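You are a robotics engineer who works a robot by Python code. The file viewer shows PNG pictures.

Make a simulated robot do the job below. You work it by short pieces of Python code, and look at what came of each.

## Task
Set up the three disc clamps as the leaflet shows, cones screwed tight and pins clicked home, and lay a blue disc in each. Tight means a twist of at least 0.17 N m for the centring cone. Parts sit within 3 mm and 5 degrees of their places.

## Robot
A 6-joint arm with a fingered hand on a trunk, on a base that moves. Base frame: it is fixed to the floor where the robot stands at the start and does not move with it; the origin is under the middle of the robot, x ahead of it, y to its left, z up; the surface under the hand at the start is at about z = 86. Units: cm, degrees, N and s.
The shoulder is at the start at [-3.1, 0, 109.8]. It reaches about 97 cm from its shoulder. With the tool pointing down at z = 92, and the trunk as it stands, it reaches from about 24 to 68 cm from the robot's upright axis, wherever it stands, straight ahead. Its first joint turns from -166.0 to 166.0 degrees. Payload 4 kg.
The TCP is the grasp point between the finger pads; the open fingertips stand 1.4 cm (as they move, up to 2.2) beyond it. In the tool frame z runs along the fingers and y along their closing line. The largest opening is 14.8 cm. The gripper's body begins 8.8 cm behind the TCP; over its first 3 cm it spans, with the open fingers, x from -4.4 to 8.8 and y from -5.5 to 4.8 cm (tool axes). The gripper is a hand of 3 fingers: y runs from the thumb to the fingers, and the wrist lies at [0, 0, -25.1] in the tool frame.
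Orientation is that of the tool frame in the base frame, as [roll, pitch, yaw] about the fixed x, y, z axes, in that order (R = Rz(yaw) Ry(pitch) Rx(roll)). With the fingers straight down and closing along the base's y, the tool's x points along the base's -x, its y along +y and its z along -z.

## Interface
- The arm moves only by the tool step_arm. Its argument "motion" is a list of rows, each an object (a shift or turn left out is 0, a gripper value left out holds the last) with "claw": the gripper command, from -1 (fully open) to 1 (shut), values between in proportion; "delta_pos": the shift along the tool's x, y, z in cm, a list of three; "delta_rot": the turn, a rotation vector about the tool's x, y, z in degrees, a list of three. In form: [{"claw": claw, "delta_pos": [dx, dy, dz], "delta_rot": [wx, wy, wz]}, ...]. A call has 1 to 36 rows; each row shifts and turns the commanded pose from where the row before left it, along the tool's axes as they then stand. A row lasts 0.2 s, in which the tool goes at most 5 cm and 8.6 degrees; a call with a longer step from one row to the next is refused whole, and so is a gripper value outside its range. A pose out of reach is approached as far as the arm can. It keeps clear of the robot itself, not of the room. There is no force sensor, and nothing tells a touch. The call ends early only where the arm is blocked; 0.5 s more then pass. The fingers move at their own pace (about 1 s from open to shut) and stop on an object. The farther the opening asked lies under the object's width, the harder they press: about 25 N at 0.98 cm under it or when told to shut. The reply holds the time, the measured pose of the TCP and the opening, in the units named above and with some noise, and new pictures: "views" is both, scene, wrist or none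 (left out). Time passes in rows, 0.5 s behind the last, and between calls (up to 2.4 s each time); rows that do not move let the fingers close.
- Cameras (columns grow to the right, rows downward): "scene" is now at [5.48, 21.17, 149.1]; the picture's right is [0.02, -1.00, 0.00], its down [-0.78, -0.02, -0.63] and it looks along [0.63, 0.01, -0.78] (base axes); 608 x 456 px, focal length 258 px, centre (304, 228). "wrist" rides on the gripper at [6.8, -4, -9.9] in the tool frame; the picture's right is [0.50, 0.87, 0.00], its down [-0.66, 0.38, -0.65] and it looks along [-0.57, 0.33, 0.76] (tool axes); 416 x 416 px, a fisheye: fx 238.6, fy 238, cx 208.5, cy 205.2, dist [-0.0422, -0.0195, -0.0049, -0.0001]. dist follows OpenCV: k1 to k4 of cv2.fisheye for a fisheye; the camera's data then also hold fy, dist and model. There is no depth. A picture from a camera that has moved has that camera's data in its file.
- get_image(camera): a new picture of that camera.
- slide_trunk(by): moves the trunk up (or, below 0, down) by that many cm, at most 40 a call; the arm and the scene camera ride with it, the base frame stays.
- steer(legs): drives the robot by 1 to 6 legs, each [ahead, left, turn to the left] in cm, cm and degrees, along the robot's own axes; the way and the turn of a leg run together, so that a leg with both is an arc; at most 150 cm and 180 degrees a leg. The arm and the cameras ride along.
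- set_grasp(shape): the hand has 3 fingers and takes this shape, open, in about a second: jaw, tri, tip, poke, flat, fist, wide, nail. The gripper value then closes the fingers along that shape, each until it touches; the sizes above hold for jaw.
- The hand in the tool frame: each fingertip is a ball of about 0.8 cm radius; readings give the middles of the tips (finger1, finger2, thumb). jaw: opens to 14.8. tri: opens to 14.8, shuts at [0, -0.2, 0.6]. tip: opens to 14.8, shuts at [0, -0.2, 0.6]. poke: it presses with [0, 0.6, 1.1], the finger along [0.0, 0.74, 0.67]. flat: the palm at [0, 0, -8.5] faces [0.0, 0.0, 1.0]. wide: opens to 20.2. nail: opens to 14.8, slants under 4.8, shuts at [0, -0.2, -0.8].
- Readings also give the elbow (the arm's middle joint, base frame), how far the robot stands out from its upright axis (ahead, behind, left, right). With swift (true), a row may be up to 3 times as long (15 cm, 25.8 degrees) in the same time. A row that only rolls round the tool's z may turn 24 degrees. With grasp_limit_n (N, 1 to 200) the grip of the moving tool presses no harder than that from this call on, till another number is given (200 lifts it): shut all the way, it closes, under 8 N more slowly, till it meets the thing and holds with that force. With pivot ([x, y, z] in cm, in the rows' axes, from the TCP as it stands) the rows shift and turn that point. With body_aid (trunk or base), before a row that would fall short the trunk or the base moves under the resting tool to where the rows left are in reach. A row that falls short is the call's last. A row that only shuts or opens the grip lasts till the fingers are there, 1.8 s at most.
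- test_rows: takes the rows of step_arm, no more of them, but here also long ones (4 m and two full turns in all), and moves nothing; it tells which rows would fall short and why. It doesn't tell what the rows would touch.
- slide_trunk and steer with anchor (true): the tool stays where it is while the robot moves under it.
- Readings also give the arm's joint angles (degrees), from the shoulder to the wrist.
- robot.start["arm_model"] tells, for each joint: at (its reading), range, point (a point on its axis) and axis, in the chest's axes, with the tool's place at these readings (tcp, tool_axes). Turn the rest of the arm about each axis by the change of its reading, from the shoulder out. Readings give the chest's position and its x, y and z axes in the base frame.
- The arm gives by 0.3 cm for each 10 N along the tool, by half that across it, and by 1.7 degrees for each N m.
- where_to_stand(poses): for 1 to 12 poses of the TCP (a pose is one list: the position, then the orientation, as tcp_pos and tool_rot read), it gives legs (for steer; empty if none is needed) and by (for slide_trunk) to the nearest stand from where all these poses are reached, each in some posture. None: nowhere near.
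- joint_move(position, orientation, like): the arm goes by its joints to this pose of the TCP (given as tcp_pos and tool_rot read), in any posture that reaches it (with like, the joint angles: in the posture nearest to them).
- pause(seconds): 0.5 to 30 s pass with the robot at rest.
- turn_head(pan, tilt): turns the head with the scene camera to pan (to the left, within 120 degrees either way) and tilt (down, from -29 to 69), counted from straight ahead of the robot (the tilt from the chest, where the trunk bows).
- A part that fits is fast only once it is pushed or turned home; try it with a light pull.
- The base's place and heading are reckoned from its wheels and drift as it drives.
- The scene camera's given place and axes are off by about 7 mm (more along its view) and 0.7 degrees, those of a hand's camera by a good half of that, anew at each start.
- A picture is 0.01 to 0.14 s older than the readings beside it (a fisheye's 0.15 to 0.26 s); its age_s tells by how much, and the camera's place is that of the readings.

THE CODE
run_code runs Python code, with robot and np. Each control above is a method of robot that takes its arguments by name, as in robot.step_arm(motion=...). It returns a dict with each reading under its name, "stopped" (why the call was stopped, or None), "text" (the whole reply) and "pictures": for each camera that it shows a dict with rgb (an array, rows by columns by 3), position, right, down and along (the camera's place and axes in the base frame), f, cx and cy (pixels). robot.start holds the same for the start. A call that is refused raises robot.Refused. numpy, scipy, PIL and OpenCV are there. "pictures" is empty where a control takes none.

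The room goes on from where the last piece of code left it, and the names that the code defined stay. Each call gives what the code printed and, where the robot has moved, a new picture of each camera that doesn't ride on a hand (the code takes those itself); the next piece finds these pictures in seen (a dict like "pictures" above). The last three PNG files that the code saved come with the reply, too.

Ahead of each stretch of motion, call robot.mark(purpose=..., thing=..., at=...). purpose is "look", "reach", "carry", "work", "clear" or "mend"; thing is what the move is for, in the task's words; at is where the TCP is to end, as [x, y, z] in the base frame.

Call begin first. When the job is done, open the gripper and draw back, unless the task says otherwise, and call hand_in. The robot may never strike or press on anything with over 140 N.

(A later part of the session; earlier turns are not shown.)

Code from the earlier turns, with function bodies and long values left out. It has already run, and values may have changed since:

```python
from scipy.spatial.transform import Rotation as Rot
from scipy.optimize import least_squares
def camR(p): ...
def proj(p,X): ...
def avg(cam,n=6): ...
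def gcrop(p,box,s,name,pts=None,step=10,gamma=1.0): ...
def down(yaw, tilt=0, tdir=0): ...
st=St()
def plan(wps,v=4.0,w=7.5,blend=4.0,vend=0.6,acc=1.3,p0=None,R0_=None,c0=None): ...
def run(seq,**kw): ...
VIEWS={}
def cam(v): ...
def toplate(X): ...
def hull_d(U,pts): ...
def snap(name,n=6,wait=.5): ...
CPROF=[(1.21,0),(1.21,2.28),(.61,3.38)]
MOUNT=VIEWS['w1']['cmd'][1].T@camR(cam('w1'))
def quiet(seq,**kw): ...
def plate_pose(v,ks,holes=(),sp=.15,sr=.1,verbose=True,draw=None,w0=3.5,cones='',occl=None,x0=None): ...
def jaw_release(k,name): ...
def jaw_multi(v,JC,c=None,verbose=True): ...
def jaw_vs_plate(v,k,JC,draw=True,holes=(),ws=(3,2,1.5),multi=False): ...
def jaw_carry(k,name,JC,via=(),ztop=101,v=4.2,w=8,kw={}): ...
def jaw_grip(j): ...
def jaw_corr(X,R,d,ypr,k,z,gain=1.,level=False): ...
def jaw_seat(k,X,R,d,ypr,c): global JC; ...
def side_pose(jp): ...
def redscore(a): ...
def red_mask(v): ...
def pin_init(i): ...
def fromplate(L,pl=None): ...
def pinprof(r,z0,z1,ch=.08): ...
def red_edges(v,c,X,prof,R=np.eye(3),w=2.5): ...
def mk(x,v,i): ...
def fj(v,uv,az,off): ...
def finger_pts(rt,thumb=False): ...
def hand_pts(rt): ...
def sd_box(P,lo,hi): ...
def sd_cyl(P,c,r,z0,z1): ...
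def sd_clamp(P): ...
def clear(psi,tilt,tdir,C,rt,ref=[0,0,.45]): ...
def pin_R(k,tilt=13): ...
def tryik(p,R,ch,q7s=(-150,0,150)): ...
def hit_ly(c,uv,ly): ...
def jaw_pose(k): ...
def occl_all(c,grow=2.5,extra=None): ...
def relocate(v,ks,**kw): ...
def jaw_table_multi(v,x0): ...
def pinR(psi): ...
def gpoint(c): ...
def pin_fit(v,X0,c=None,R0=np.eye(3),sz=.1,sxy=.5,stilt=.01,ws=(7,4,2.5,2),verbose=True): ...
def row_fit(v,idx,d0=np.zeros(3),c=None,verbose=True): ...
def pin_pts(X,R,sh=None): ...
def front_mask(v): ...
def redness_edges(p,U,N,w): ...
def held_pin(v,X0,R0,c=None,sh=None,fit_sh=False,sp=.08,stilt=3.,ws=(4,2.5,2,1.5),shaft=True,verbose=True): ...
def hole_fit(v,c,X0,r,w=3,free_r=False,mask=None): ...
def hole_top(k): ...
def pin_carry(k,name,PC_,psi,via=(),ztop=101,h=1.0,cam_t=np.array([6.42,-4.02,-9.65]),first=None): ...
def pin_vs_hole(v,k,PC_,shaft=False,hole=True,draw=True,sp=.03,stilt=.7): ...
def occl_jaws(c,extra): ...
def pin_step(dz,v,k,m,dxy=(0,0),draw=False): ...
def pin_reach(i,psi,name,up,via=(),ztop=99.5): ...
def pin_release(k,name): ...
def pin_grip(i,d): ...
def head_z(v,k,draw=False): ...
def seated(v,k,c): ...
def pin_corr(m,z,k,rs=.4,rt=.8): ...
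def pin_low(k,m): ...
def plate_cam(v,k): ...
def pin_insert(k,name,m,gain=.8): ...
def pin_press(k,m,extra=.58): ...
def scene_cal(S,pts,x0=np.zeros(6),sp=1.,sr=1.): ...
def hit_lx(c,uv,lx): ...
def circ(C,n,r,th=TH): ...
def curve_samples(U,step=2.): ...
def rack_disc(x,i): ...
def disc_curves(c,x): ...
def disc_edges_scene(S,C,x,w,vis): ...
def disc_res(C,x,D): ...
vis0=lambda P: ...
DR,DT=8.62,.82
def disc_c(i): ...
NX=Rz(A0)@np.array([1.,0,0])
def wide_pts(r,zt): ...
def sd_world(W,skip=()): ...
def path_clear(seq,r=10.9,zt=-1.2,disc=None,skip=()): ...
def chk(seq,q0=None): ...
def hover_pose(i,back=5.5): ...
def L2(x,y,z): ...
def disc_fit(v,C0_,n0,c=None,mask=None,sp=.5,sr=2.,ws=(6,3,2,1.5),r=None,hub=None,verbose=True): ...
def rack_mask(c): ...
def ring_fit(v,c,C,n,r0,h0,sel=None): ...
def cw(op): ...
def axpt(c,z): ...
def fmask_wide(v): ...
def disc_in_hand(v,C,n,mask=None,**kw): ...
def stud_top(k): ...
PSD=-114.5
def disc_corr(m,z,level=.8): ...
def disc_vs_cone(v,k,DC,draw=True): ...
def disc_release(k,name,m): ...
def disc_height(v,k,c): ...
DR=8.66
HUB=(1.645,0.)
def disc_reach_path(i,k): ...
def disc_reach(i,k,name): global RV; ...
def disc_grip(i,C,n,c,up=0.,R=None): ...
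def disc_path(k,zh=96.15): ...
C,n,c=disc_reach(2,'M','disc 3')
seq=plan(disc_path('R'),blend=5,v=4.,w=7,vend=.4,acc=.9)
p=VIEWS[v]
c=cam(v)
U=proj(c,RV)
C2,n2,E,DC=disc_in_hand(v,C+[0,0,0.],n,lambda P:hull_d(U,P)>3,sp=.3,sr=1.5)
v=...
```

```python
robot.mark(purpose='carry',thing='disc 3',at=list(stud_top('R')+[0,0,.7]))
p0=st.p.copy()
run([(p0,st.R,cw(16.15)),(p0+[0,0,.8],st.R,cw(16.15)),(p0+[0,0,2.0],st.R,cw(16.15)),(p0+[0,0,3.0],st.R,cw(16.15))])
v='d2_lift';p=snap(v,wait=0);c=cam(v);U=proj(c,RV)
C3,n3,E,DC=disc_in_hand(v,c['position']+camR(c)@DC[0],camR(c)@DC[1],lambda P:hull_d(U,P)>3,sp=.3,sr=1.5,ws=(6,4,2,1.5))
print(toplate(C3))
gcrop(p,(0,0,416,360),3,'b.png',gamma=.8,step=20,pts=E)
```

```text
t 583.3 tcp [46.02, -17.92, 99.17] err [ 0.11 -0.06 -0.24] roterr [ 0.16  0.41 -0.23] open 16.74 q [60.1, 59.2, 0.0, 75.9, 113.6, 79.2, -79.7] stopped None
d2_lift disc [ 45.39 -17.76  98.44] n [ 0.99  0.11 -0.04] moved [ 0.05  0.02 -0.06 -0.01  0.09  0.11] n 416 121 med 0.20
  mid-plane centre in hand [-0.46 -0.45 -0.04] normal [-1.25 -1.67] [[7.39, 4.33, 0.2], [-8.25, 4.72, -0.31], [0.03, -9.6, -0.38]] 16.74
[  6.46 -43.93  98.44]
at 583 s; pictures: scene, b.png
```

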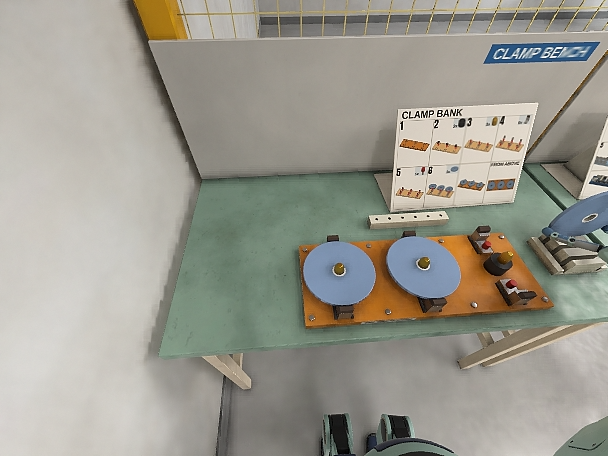

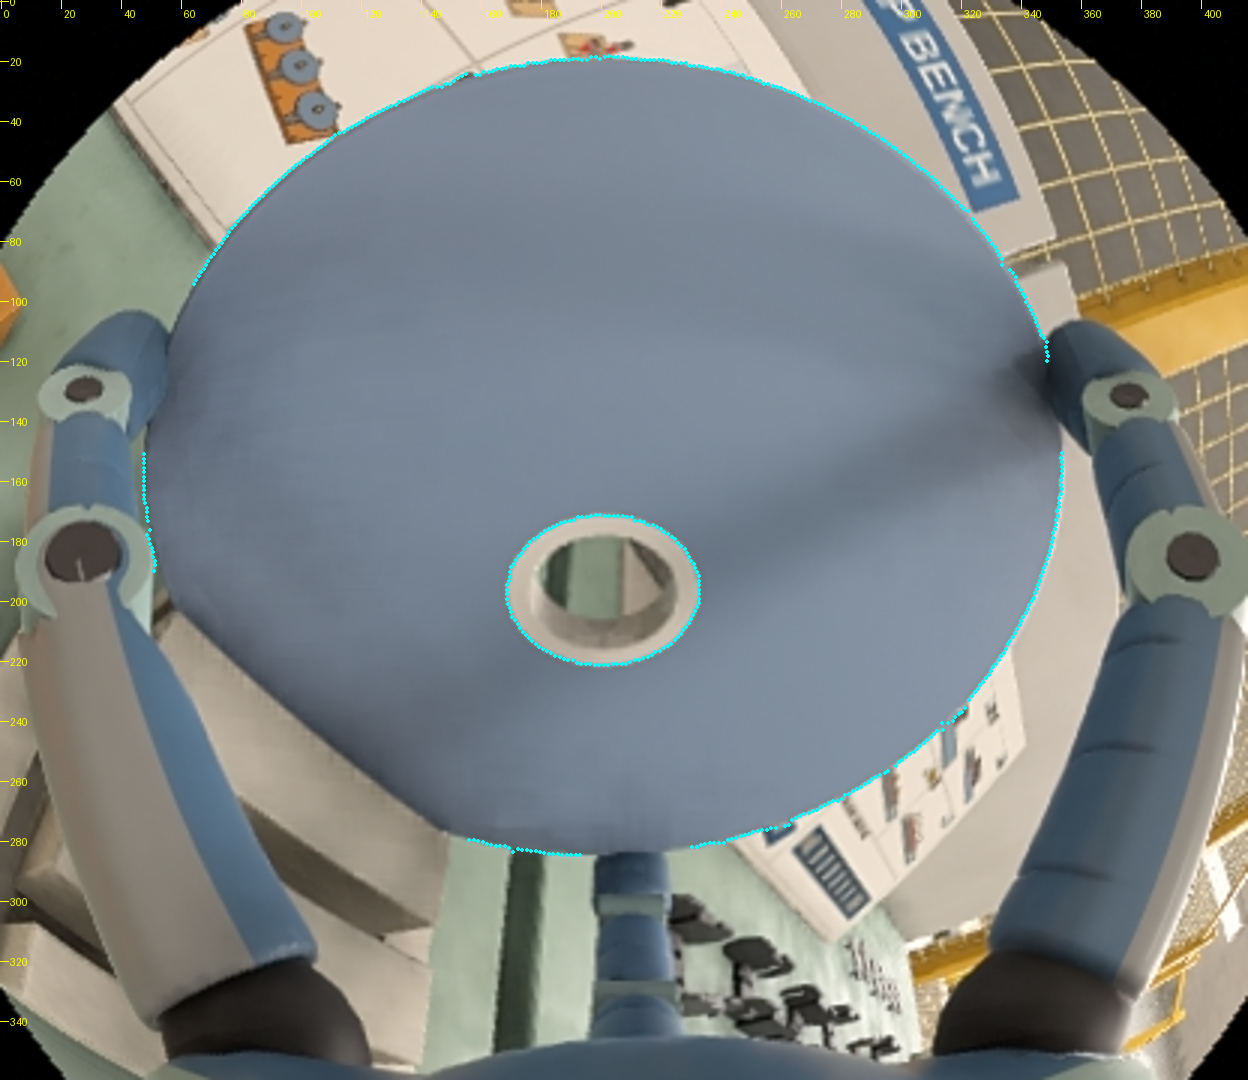

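```python
w=disc_path('R');w[0]=(p0+[0,0,10.3]-NX*.15,None,None)
off=-down(PSD)@np.array([-.40,-.45,0])
w[-1]=(w[-1][0]+off+[0,0,.1],w[-1][1],None);w[-2]=(w[-2][0]+off+[0,0,.3],w[-2][1],None);w[-3]=(w[-3][0]+[0,0,.6],w[-3][1],None)
seq=plan(w,blend=5,v=4.,w=7,vend=.4,acc=.9);chk(seq);pc=path_clear(seq[3:],r=9.5,zt=-.1,disc=-.18);print(pc)
assert all(d[0]>.7 for d in pc.values())
run(seq);snap('R_dh');m=disc_vs_cone('R_dh','R',(DC[0]+MOUNT.T@[.08,0,.17],DC[1]))
gcrop(VIEWS['R_dh'],(0,0,416,360),3,'b.png',gamma=.8,step=20)
```

```text
rows 21 err 0.00 min [ 33.  18.   0.  76.   6.  49. -79.] max [ 61.  58.   0. 100. 113.  80. -12.] end [ 33.  26.   0.  94.   6.  53. -12.] step [ 3.  6.  0.  5. 10.  5.  7.]
{'coneR': (1.4, 17), 'jawsR': (3.0, 17)}
t 588.0 tcp [37.42, 4.55, 96.04] err [ 0.09 -0.07 -0.21] roterr [-0.04 -0.09 -0.  ] open 17.0 q [33.1, 26.0, 0.0, 93.7, 6.0, 53.0, -11.8] stopped None
  mid-plane centre in hand [-0.44 -0.33  0.31] normal [-0.63 -1.02] [[7.54, 4.34, 0.15], [-8.13, 4.56, -0.18], [-0.04, -9.58, -0.28]] 17.16
plate_pose R_dh [-0.06 -0.   -0.17 -0.   -0.02 -0.01] +- [0.06 0.12 0.04] n 0 23 0 med 0.11 []
  cone seen off [-0.05 -0.03] 17 | disc bottom - seat [ 0.14 -0.01  3.74] tilt [1.08 0.28] tcp-cmd [ 0.08 -0.07 -0.2 ]
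at 588 s; pictures: scene, a.png, b.png
```

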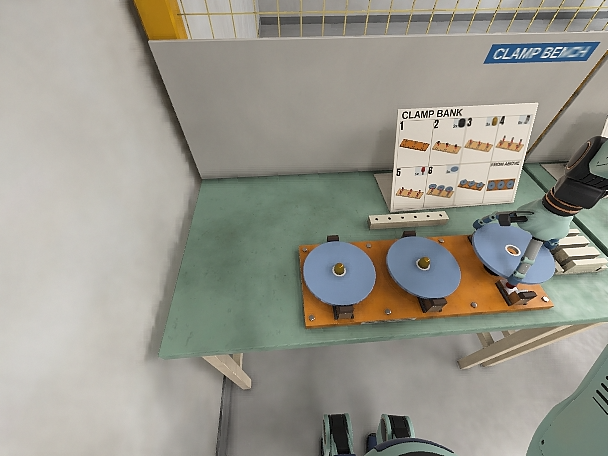

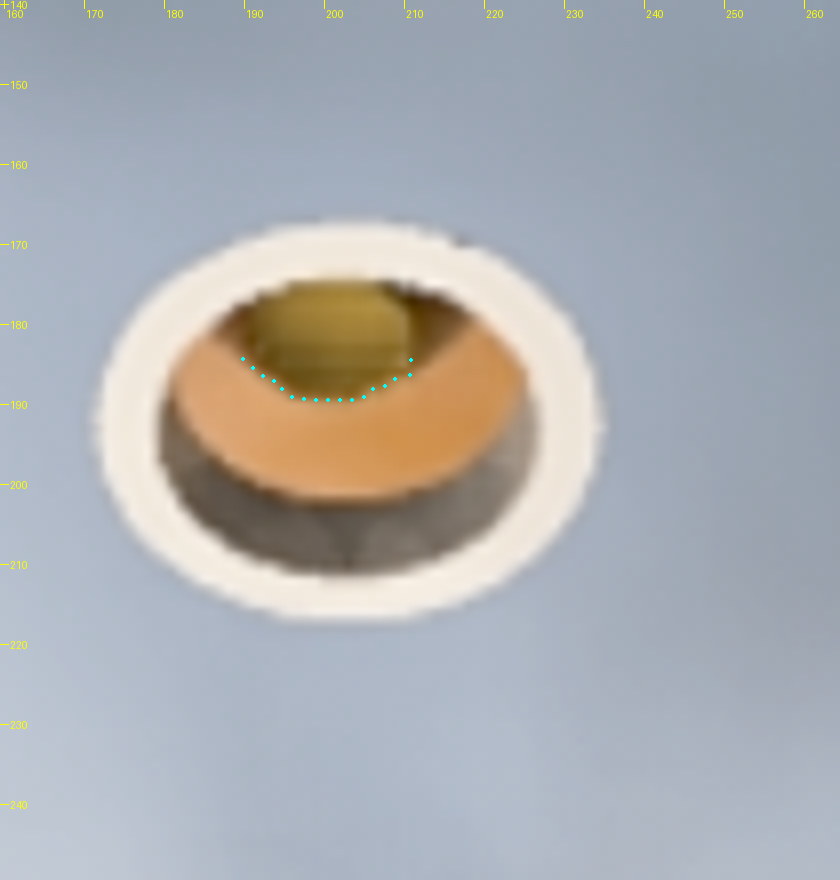

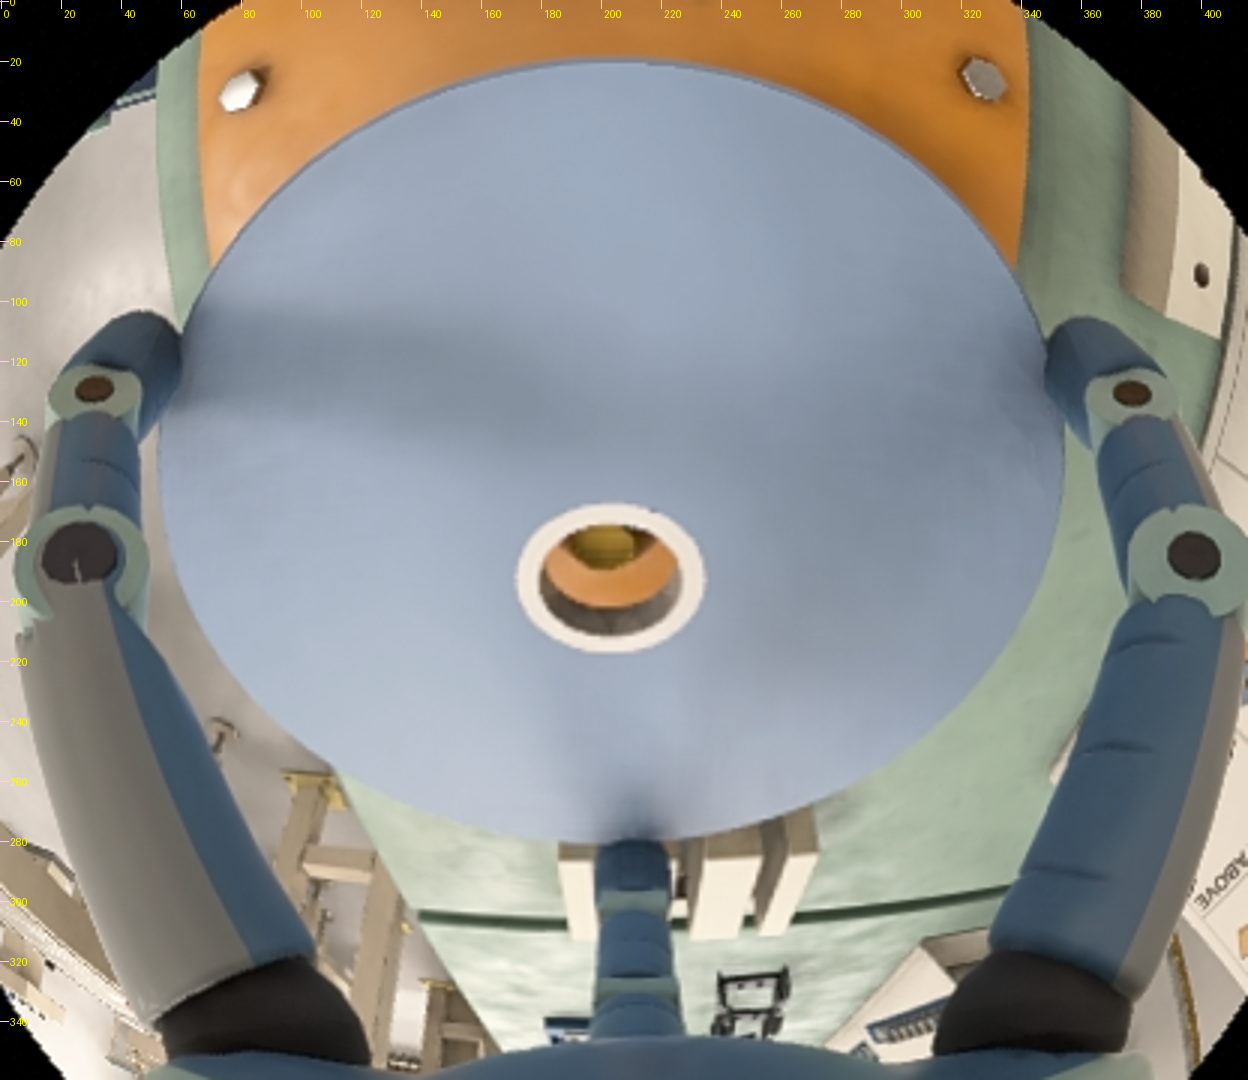

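```python
p1,R1=disc_corr(m,2.55);z0=st.p[2]
quiet([(np.r_[p1[:2],z],R1,st.claw) for z in (z0-.25,z0*.4+p1[2]*.6,p1[2])])
snap('R_dl');m=disc_vs_cone('R_dl','R',m['DC'])
assert np.linalg.norm(m['d'][:2])<.2 and 2.2<m['d'][2]<3
p1,R1=disc_corr(m,.0,level=.5);z0=st.p[2]
quiet([(np.r_[p1[:2],z0+(p1[2]-z0)*f],R1,st.claw) for f in (.1,.24,.42,.62,.8,.93,1.02)])
snap('R_ds');m=disc_vs_cone('R_ds','R',m['DC'])
gcrop(VIEWS['R_ds'],(0,0,416,360),3,'b.png',gamma=.8,step=20)
```

```text
mid-plane centre in hand [-0.34 -0.13  0.33] normal [-0.66 -1.77] [[7.59, 4.24, 0.28], [-6.77, 3.81, 0.78], [-0.01, -9.14, 0.18]] 15.01
plate_pose R_dl [ 0.03  0.   -0.1  -0.    0.01  0.01] +- [0.05 0.12 0.03] n 0 26 0 med 0.08 []
  cone seen off [-0.02 -0.01] 18 | disc bottom - seat [-0.03  0.38  2.9 ] tilt [ 1.66 -0.47] tcp-cmd [-0.05  0.35  0.24]
Traceback (most recent call last):
  File "code199", line 4, in <module>
    assert np.linalg.norm(m['d'][:2])<.2 and 2.2<m['d'][2]<3
           ^^^^^^^^^^^^^^^^^^^^^^^^^^^^^^^^^^^^^^^^^^^^^^^^^
AssertionError
at 590 s; pictures: scene, a.png
```

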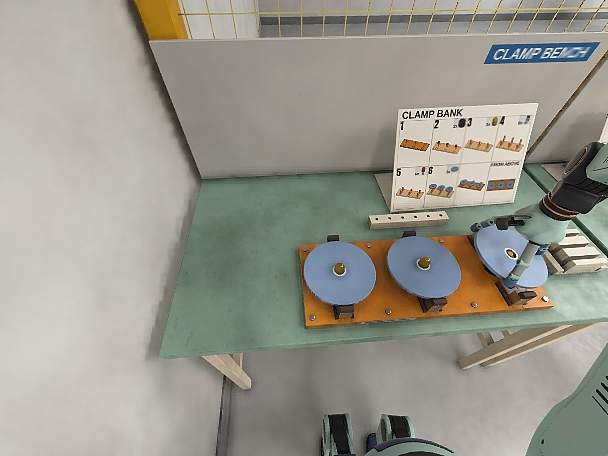

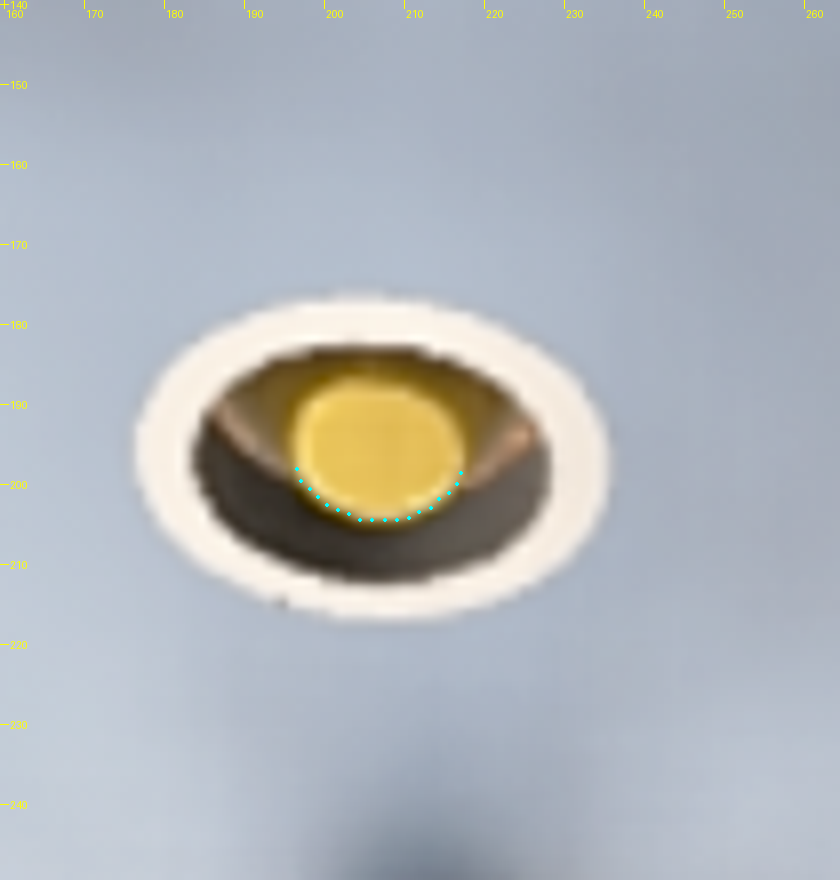

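```python
p=snap('R_sl',wait=0)
gcrop(p,(0,0,416,360),3,'b.png',gamma=.8,step=20)
s=avg('scene',8)
gcrop(s,(450,190,590,320),8,'a.png',gamma=.8,step=10)
print(st.p,st.r['tcp_pos'],st.r['tool_rot'],st.r['fingertips'],st.r['opening'])
```

```text
[37.18  4.63 95.07] [37.13, 4.98, 95.31] [179.9, -0.4, 65.3] [[7.59, 4.24, 0.28], [-6.77, 3.81, 0.78], [-0.01, -9.14, 0.18]] 15.01
at 590 s; pictures: b.png, a.png
```

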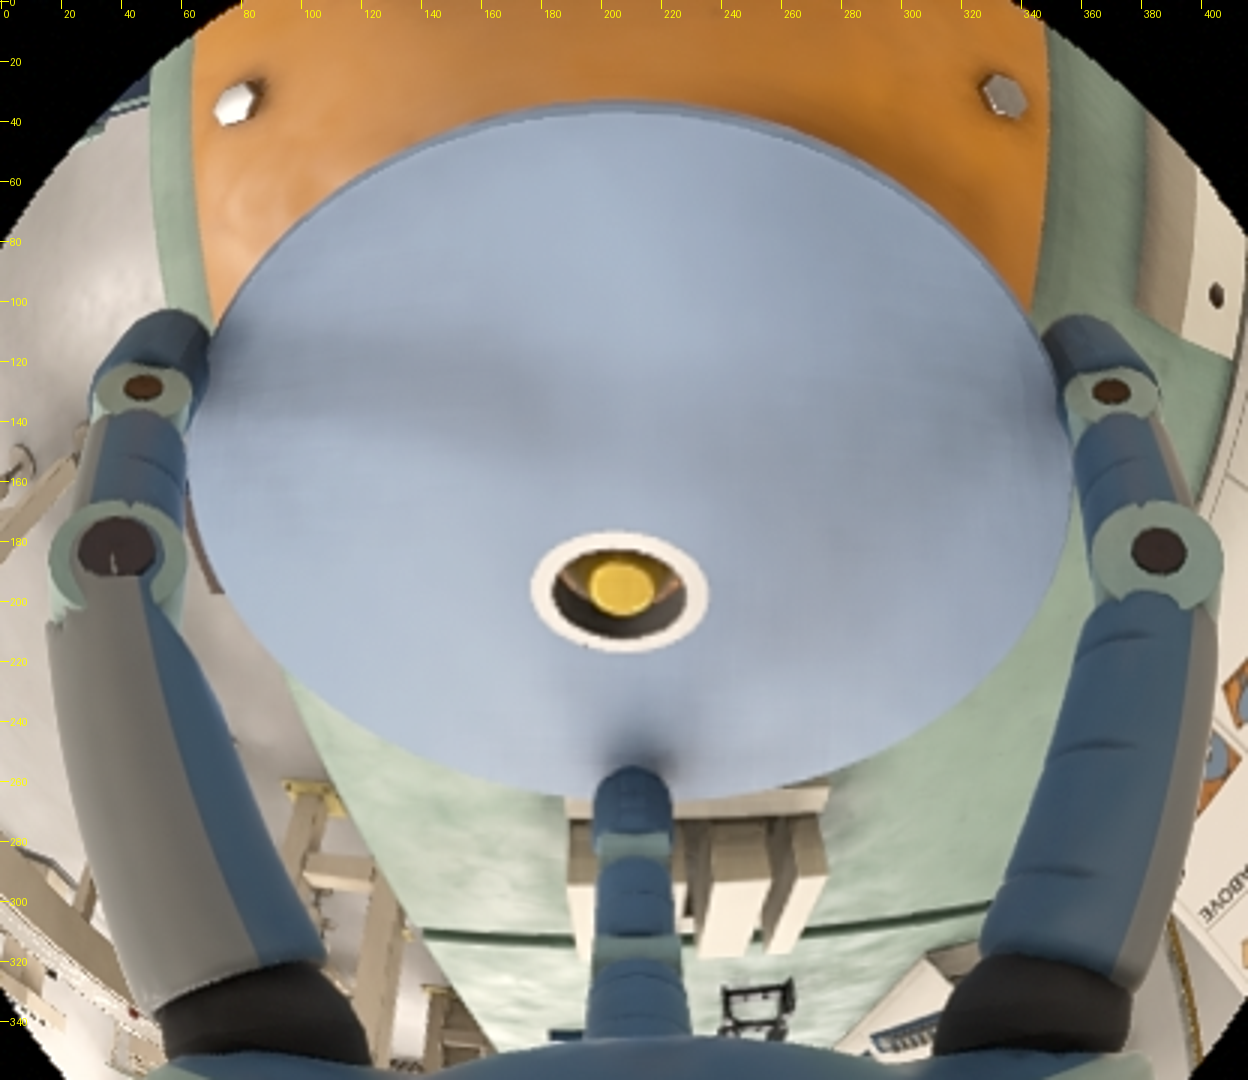

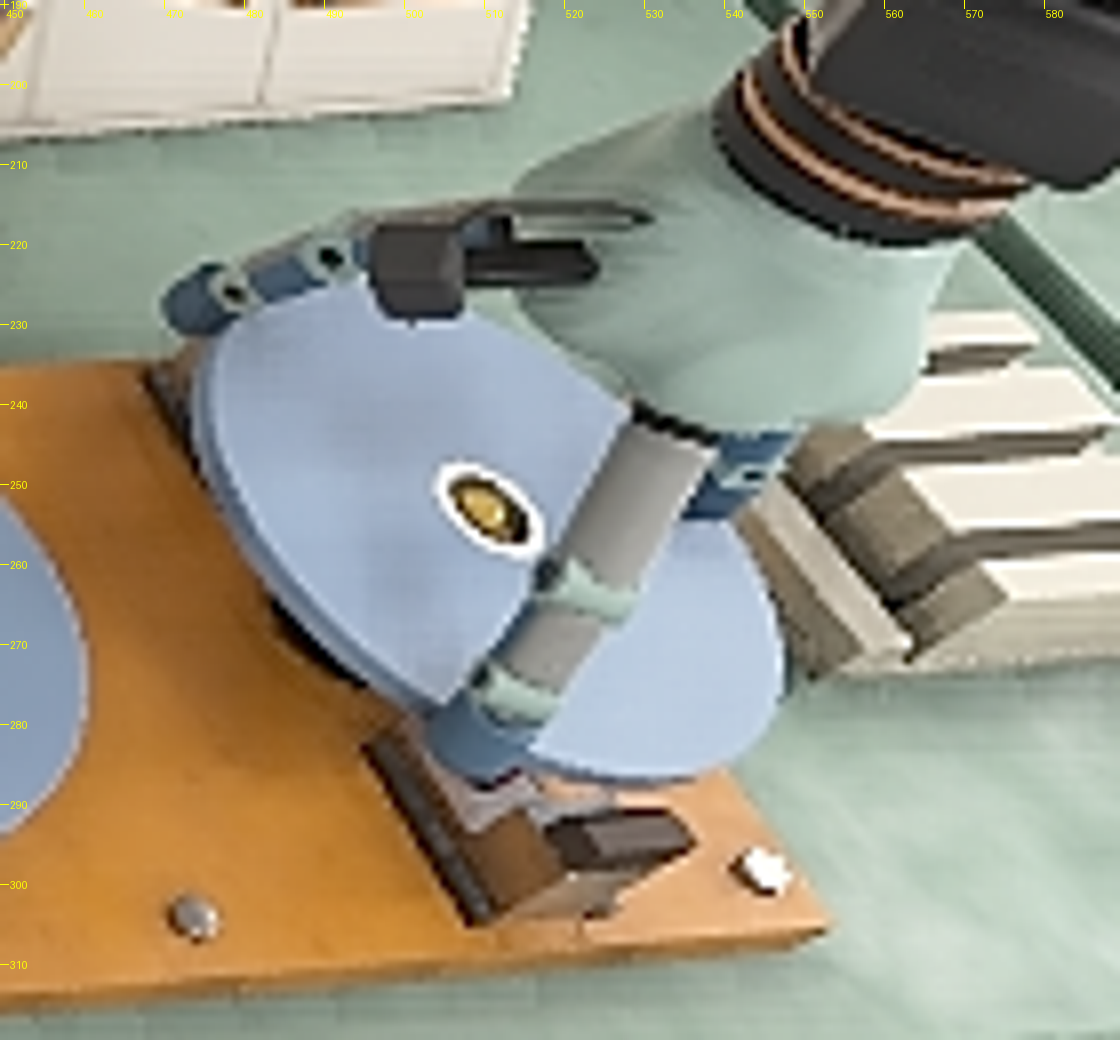

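```python
print(CPROF,HUB)
v='R_sl';c0=cam(v);X=stud_top('R')
pts=np.array([[208,33.5],[150,42],[100,72],[75,103],[300,60],[335,100],[356,160],[345,195],[300,240],[260,260],[160,260],[110,235],[80,198],[63,160]],float)
hub=np.array([[176.3,196],[235.6,197],[205,176.3],[207,217]],float)
def f(x):
    n=Rot.from_rotvec(np.r_[x[3:5],0]).apply([0,0,-1.]);C=X+x[:3]
    U=np.vstack([proj(c0,circ(C,n,DR)),proj(c0,circ(C+n*DT,n,DR))])
    return np.r_[hull_d(U,pts),hull_d(proj(c0,circ(C,n,1.635)),hub)*2]
s_=least_squares(f,[0,0,3.2,0.1,0]);x=s_.x;print(x,np.degrees(x[3:]),s_.fun)
n=Rot.from_rotvec(np.r_[x[3:5],0]).apply([0,0,-1.]);C=X+x[:3]
C,n,E=disc_fit(v,C,n,c0,mask=fmask_wide(v),hub=HUB,sp=.3,sr=2,ws=(3,2,1.5))
print(C-X,np.degrees(n[:2]))
gcrop(VIEWS[v],(0,0,416,360),3,'b.png',gamma=.8,step=20,pts=E)
```

```text
[(1.21, 0), (1.21, 2.28), (0.61, 3.38)] (1.645, 0.0)
[-0.1  -0.27  3.29  0.16 -0.03] [ 9.24 -1.63] [ 0.14  1.29  0.94  0.09  2.44 -1.57  0.53 -2.   -3.56 -0.03  1.47 -0.2  -4.51 -0.87  0.98  0.81 -0.63  2.99]
R_sl disc [36.68  4.21 95.02] n [ 0.04  0.16 -0.99] moved [ 0.02  0.04  0.12 -0.01 -0.57 -0.08] n 469 106 med 0.19
[-0.07 -0.23  3.41] [2.21 9.19]
at 590 s; pictures: b.png
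```

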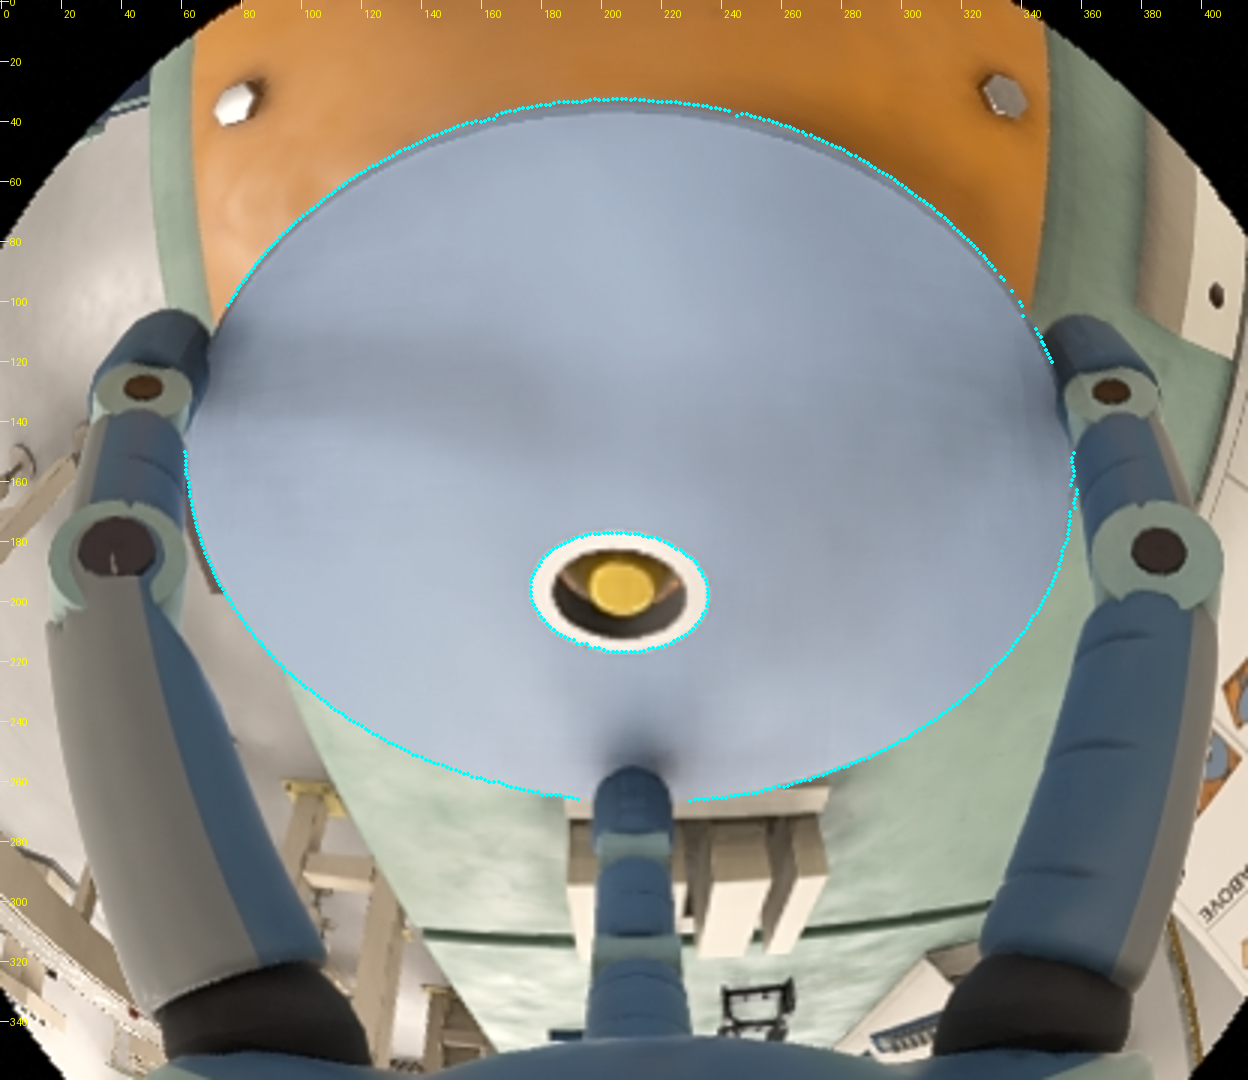

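```python
robot.mark(purpose='mend',thing='disc 3',at=list(stud_top('R')+[0,0,.7]))
v='R_s2';p=snap(v);c0=cam(v)
print(st.p,st.r['tcp_pos'],st.r['tool_rot'],st.r['fingertips'],st.r['opening'])
U=np.vstack([proj(c0,circ(C,n,DR)),proj(c0,circ(C+n*DT,n,DR))])
c=plate_pose(v,'',sr=.2,sp=.3,occl=lambda P:hull_d(U,P)>3)
C,n,E=disc_fit(v,C,n,c,mask=lambda P:fmask_wide(v)(P)&~((np.abs(P[:,0]-211)<18)&(P[:,1]>245)),hub=HUB,sp=.4,sr=3,ws=(6,3,2,1.5))
print(C-X,np.degrees(n[:2]))
def tips_vs_disc(p,C,n):
    T=p['tcp']+p['tips']@p['R'].T;d=T-(C+n*DT/2);h=-(d@n);r=np.linalg.norm(d+np.outer(h,n),axis=1);print('tips: radius',r,'over mid-plane',h,'z',T[:,2]);return T
T=tips_vs_disc(p,C,n)
gcrop(VIEWS[v],(0,0,416,360),3,'b.png',gamma=.8,step=20,pts=E)
```

```text
[37.18  4.63 95.07] [37.16, 4.86, 95.41] [179.9, -0.4, 65.3] [[7.59, 4.24, 0.28], [-6.73, 3.92, 0.61], [-0.01, -9.14, 0.18]] 15.05
plate_pose R_s2 [ 0.03  0.   -0.09 -0.    0.    0.01] +- [0.09 0.3  0.03] n 0 26 0 med 0.07 []
R_s2 disc [36.71  4.21 94.94] n [ 0.04  0.15 -0.99] moved [ 0.03  0.   -0.08 -0.38 -0.13 -0.03] n 464 106 med 0.17
[-0.04 -0.23  3.33] [2.34 8.8 ]
tips: radius [9.4  7.15 9.04] over mid-plane [-0.53  1.27  0.32] z [95.19 94.76 95.21]
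at 591 s; pictures: scene, b.png
```

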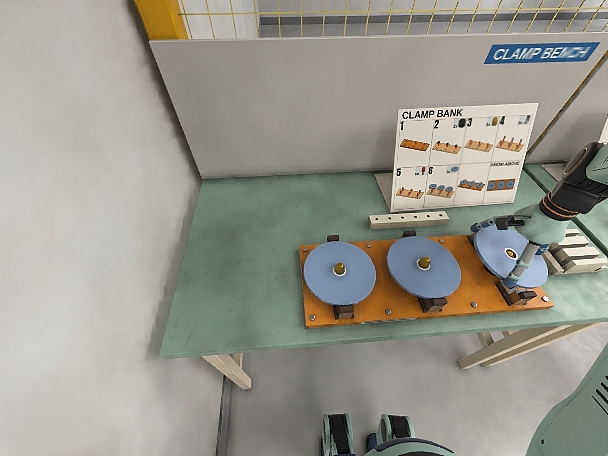

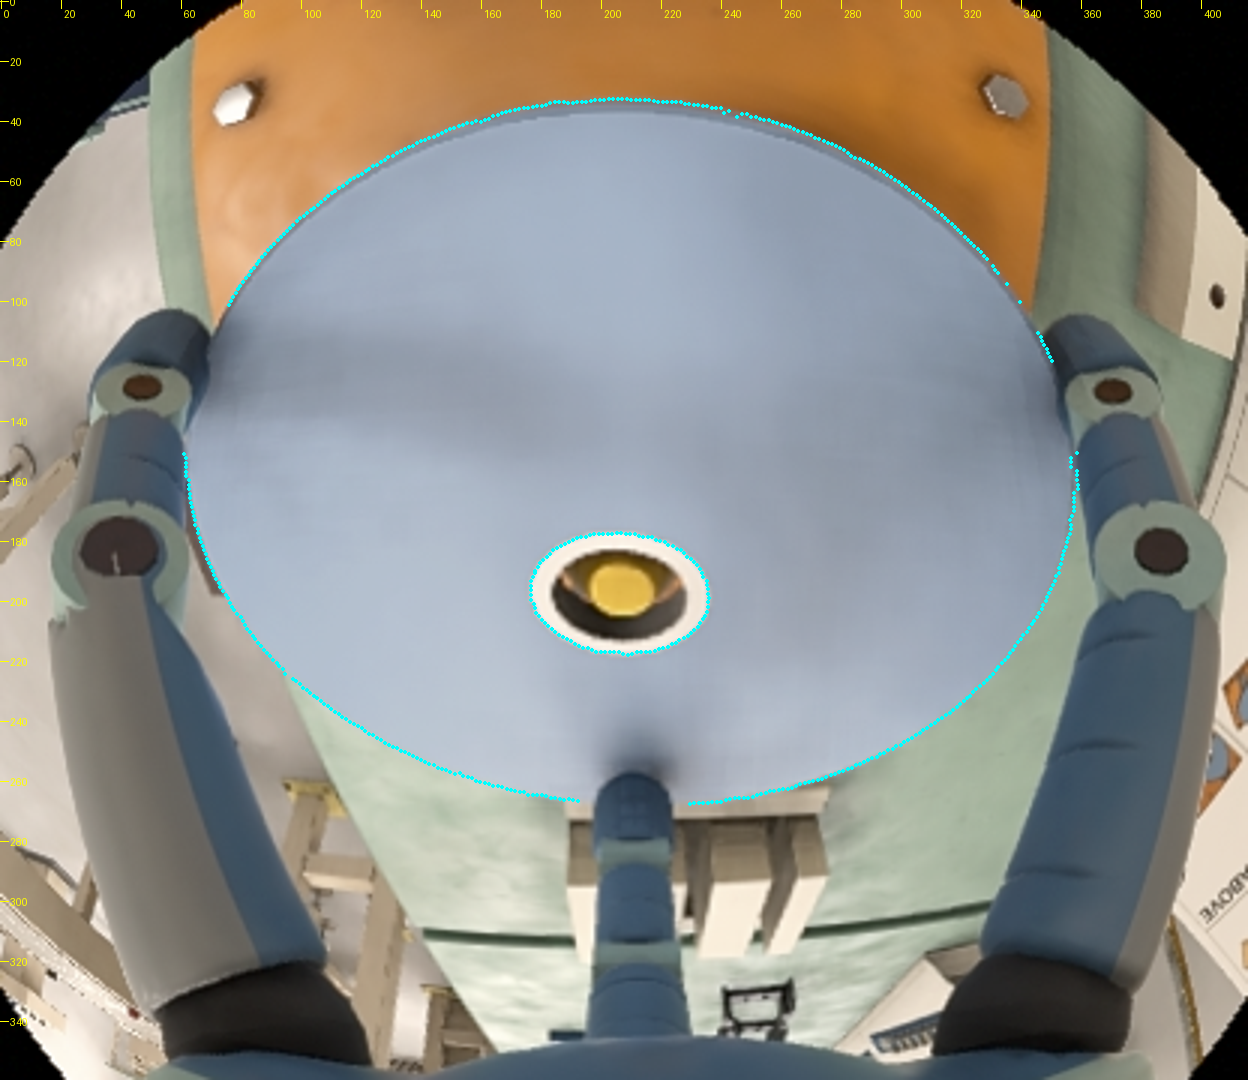

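```python
hubc=C+n*DT/2;rv=np.cross(n,[0,0,-1.]);rv=rv/np.linalg.norm(rv)*np.arccos(-n[2])
pa=p['tcp'].copy();base=np.array([.08,-.07,-.2]);R0=st.R.copy();pc0=st.p.copy()
shift=np.r_[X[:2]-hubc[:2],-.35]
Q=Rot.from_rotvec(rv).as_matrix();pe=hubc+Q@(pa-hubc)+shift-base-[0,.08,.1]
print(pc0,pe,np.degrees(rv))
seq=[(pc0+(pe-pc0)*f,Rot.from_rotvec(rv*f).as_matrix()@R0,st.claw) for f in (.15,.45,.8,1.)]
chk(seq);run(seq,grasp_limit_n=7)
def look_disc(v,C,n):
    p=snap(v);c0=cam(v)
    print(st.p,st.r['tcp_pos'],st.r['tool_rot'],st.r['fingertips'],st.r['opening'])
    U=np.vstack([proj(c0,circ(C,n,DR)),proj(c0,circ(C+n*DT,n,DR))])
    try: c=plate_pose(v,'',sr=.2,sp=.2,occl=lambda P:hull_d(U,P)>3)
    except Exception as e: print(e);c=c0
    C,n,E=disc_fit(v,C,n,c,mask=lambda P:fmask_wide(v)(P)&~((np.abs(P[:,0]-211)<18)&(P[:,1]>245)),hub=HUB,sp=.5,sr=4,ws=(10,6,3,2,1.5))
    print('top face over seat',C-X,'tilt',np.degrees(n[:2]));tips_vs_disc(p,C,n)
    gcrop(VIEWS[v],(0,0,416,360),3,'b.png',gamma=.8,step=20,pts=E);return C,n
C,n=look_disc('R_s3',X+[0,0,3.0],np.array([0,0,-1.]))
```

```text
[37.18  4.63 95.07] [37.14  5.14 95.04] [-8.84  2.35  0.  ]
rows 4 err 0.00 min [  31.   21.    0.  102.    0.   36. -134.] max [  35.   23.    0.  105.   14.   40. -121.] end [  31.   21.    0.  105.    0.   36. -121.] step [2. 1. 0. 1. 6. 2. 6.]
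t 591.7 tcp [37.09, 5.33, 95.1] err [-0.05  0.19  0.06] roterr [ 0.37  0.19 -0.15] open 15.14 q [28.6, 24.6, 0.0, 98.1, -5.2, 47.3, -0.4] stopped None
[37.14  5.14 95.04] [37.1, 5.33, 95.09] [178.1, 8.2, 65.3] [[7.42, 4.39, 0.32], [-6.86, 4.04, 0.56], [-0.01, -9.14, 0.18]] 15.14
plate_pose R_s3 [-0.11 -0.01 -0.01  0.   -0.03 -0.02] +- [0.09 0.2  0.03] n 0 23 0 med 0.08 []
R_s3 disc [36.78  4.29 95.01] n [ 0.02  0.02 -1.  ] moved [ 0.02 -0.15  0.4   1.16 -1.24  0.  ] n 474 70 med 0.39
top face over seat [ 0.02 -0.15  3.4 ] tilt [1.24 1.16]
tips: radius [9.38 6.96 9.33] over mid-plane [-1.02  1.16  0.09] z [93.86 95.65 94.61]
at 592 s; pictures: scene, b.png
```

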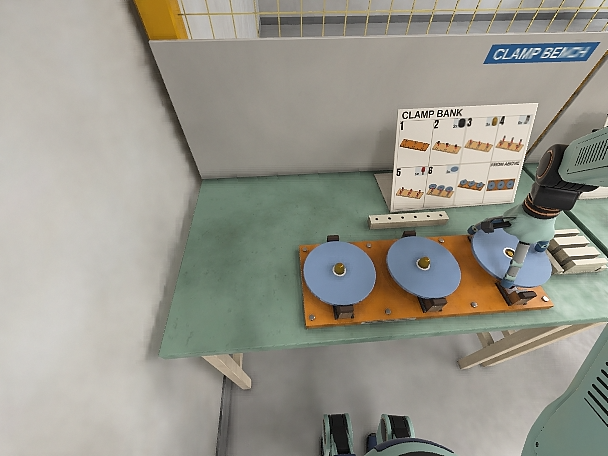

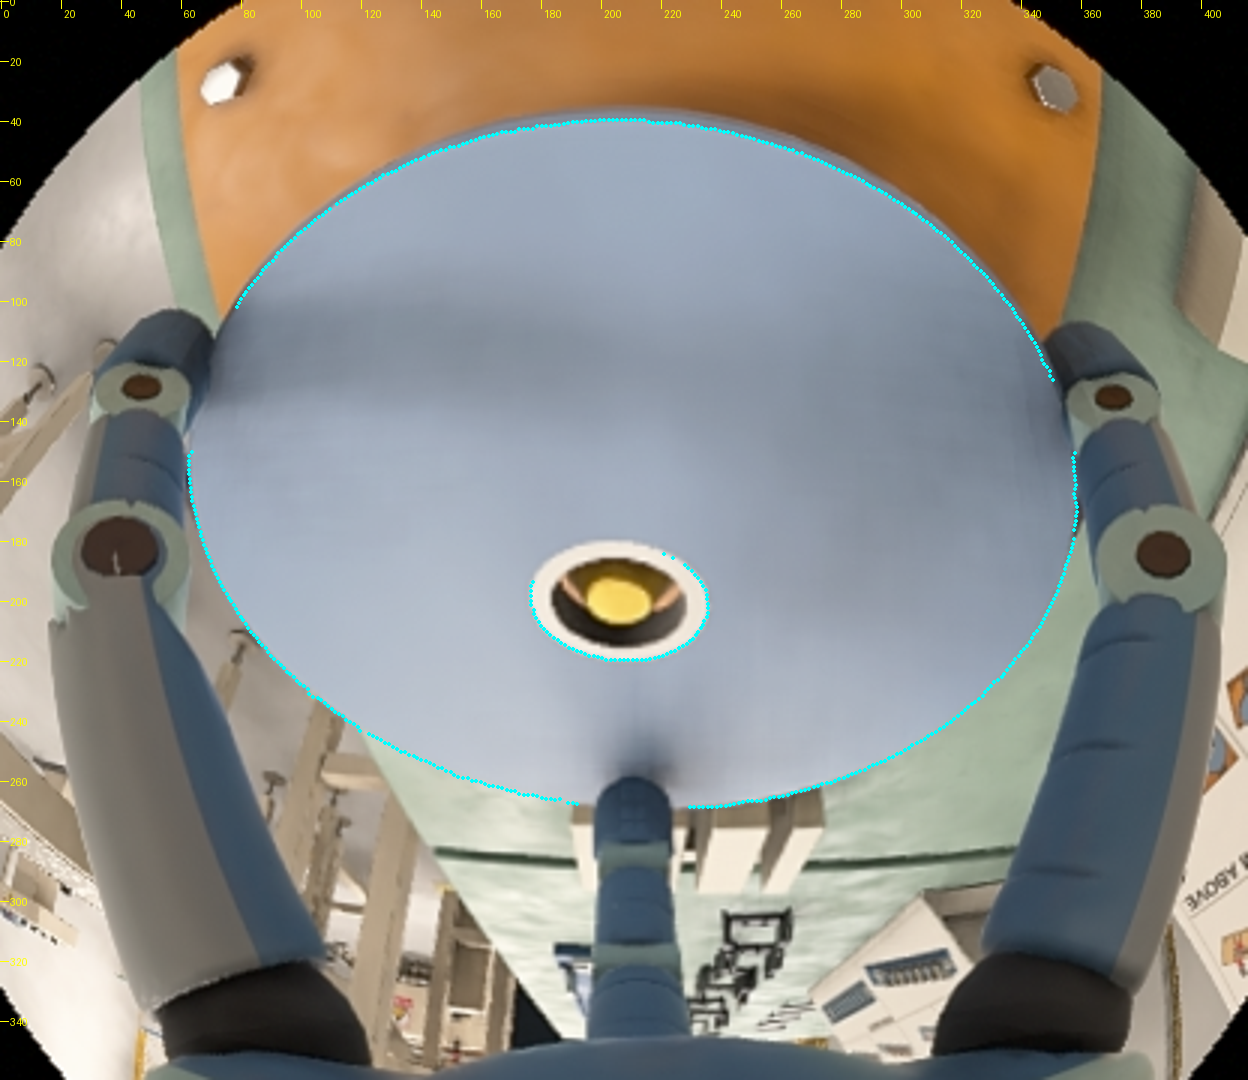

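```python
v='R_s3';p=VIEWS[v];c0=cam(v)
U=np.vstack([proj(c0,circ(C,n,DR)),proj(c0,circ(C+n*DT,n,DR))])
c=plate_pose(v,'',sr=.2,sp=.2,occl=lambda P:hull_d(U,P)>3)
mk=lambda P:fmask_wide(v)(P)&~((np.abs(P[:,0]-211)<18)&(P[:,1]>245))
n1=np.array([.02,-.005,-1]);n1/=np.linalg.norm(n1)
C,n,E=disc_fit(v,C+[0,0,0],n1,c,mask=mk,hub=HUB,sp=.5,sr=4,ws=(2.5,2,1.5))
print('top face over seat',C-X,'tilt',np.degrees(n[:2]));tips_vs_disc(p,C,n)
gcrop(VIEWS[v],(0,0,416,360),3,'b.png',gamma=.8,step=20,pts=E)
```

```text
plate_pose R_s3 [-0.11 -0.01 -0.01  0.   -0.03 -0.02] +- [0.09 0.2  0.03] n 0 23 0 med 0.08 []
R_s3 disc [36.75  4.37 94.98] n [ 0.02  0.01 -1.  ] moved [-0.03  0.08 -0.03  0.79 -0.25  0.02] n 440 104 med 0.20
top face over seat [-0.01 -0.07  3.37] tilt [1.39 0.5 ]
tips: radius [9.36 7.05 9.27] over mid-plane [-0.94  1.11  0.19] z [93.86 95.65 94.61]
at 592 s; pictures: b.png
```

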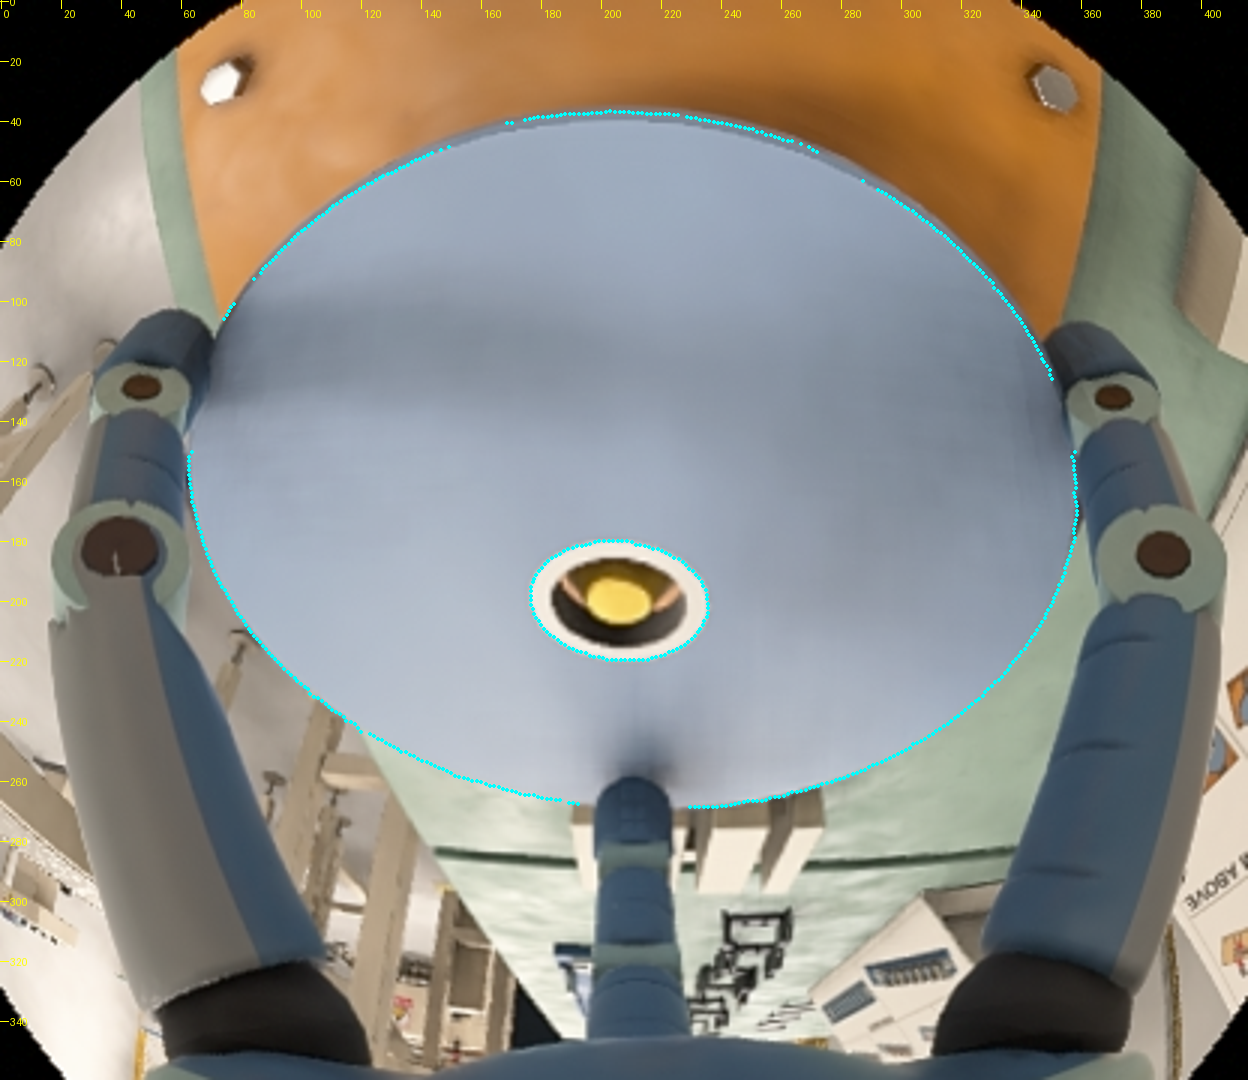

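```python
pc0=st.p.copy();R0=st.R.copy();hubc=C+n*DT/2
rv=np.cross(n,[0,0,-1.])*.8;Q=Rot.from_rotvec(rv).as_matrix()
pe=hubc+Q@(pc0-hubc)+[0,.33,-.8]
seq=[(pc0+(pe-pc0)*[g,g,f],Rot.from_rotvec(rv*g).as_matrix()@R0,st.claw) for g,f in ((.5,.1),(1,.35),(1,.7),(1,1))]
run(seq)
C,n=look_disc('R_s4',X+[0,0,2.4],np.array([0,0,-1.]))
```

```text
t 593.5 tcp [37.15, 5.45, 94.08] err [ 0.   -0.02 -0.15] roterr [-0.25  0.2  -0.14] open 15.13 q [27.6, 25.5, 0.0, 98.4, -7.2, 46.8, 2.1] stopped None
[37.15  5.47 94.23] [37.15, 5.46, 94.07] [178.7, 9.6, 65.4] [[7.35, 4.51, 0.42], [-6.93, 3.97, 0.6], [-0.02, -8.85, 0.23]] 15.13
plate_pose R_s4 [-0.01 -0.   -0.14  0.01 -0.   -0.  ] +- [0.08 0.2  0.03] n 0 21 0 med 0.05 []
R_s4 disc [36.79  4.3  93.95] n [ 0.02  0.11 -0.99] moved [ 0.03 -0.13 -0.06  6.58 -0.87 -0.04] n 373 31 med 0.34
top face over seat [ 0.03 -0.13  2.34] tilt [0.87 6.56]
tips: radius [9.31 6.75 9.04] over mid-plane [-1.78  1.94 -0.31] z [92.53 94.72 93.65]
at 594 s; pictures: scene, b.png
```

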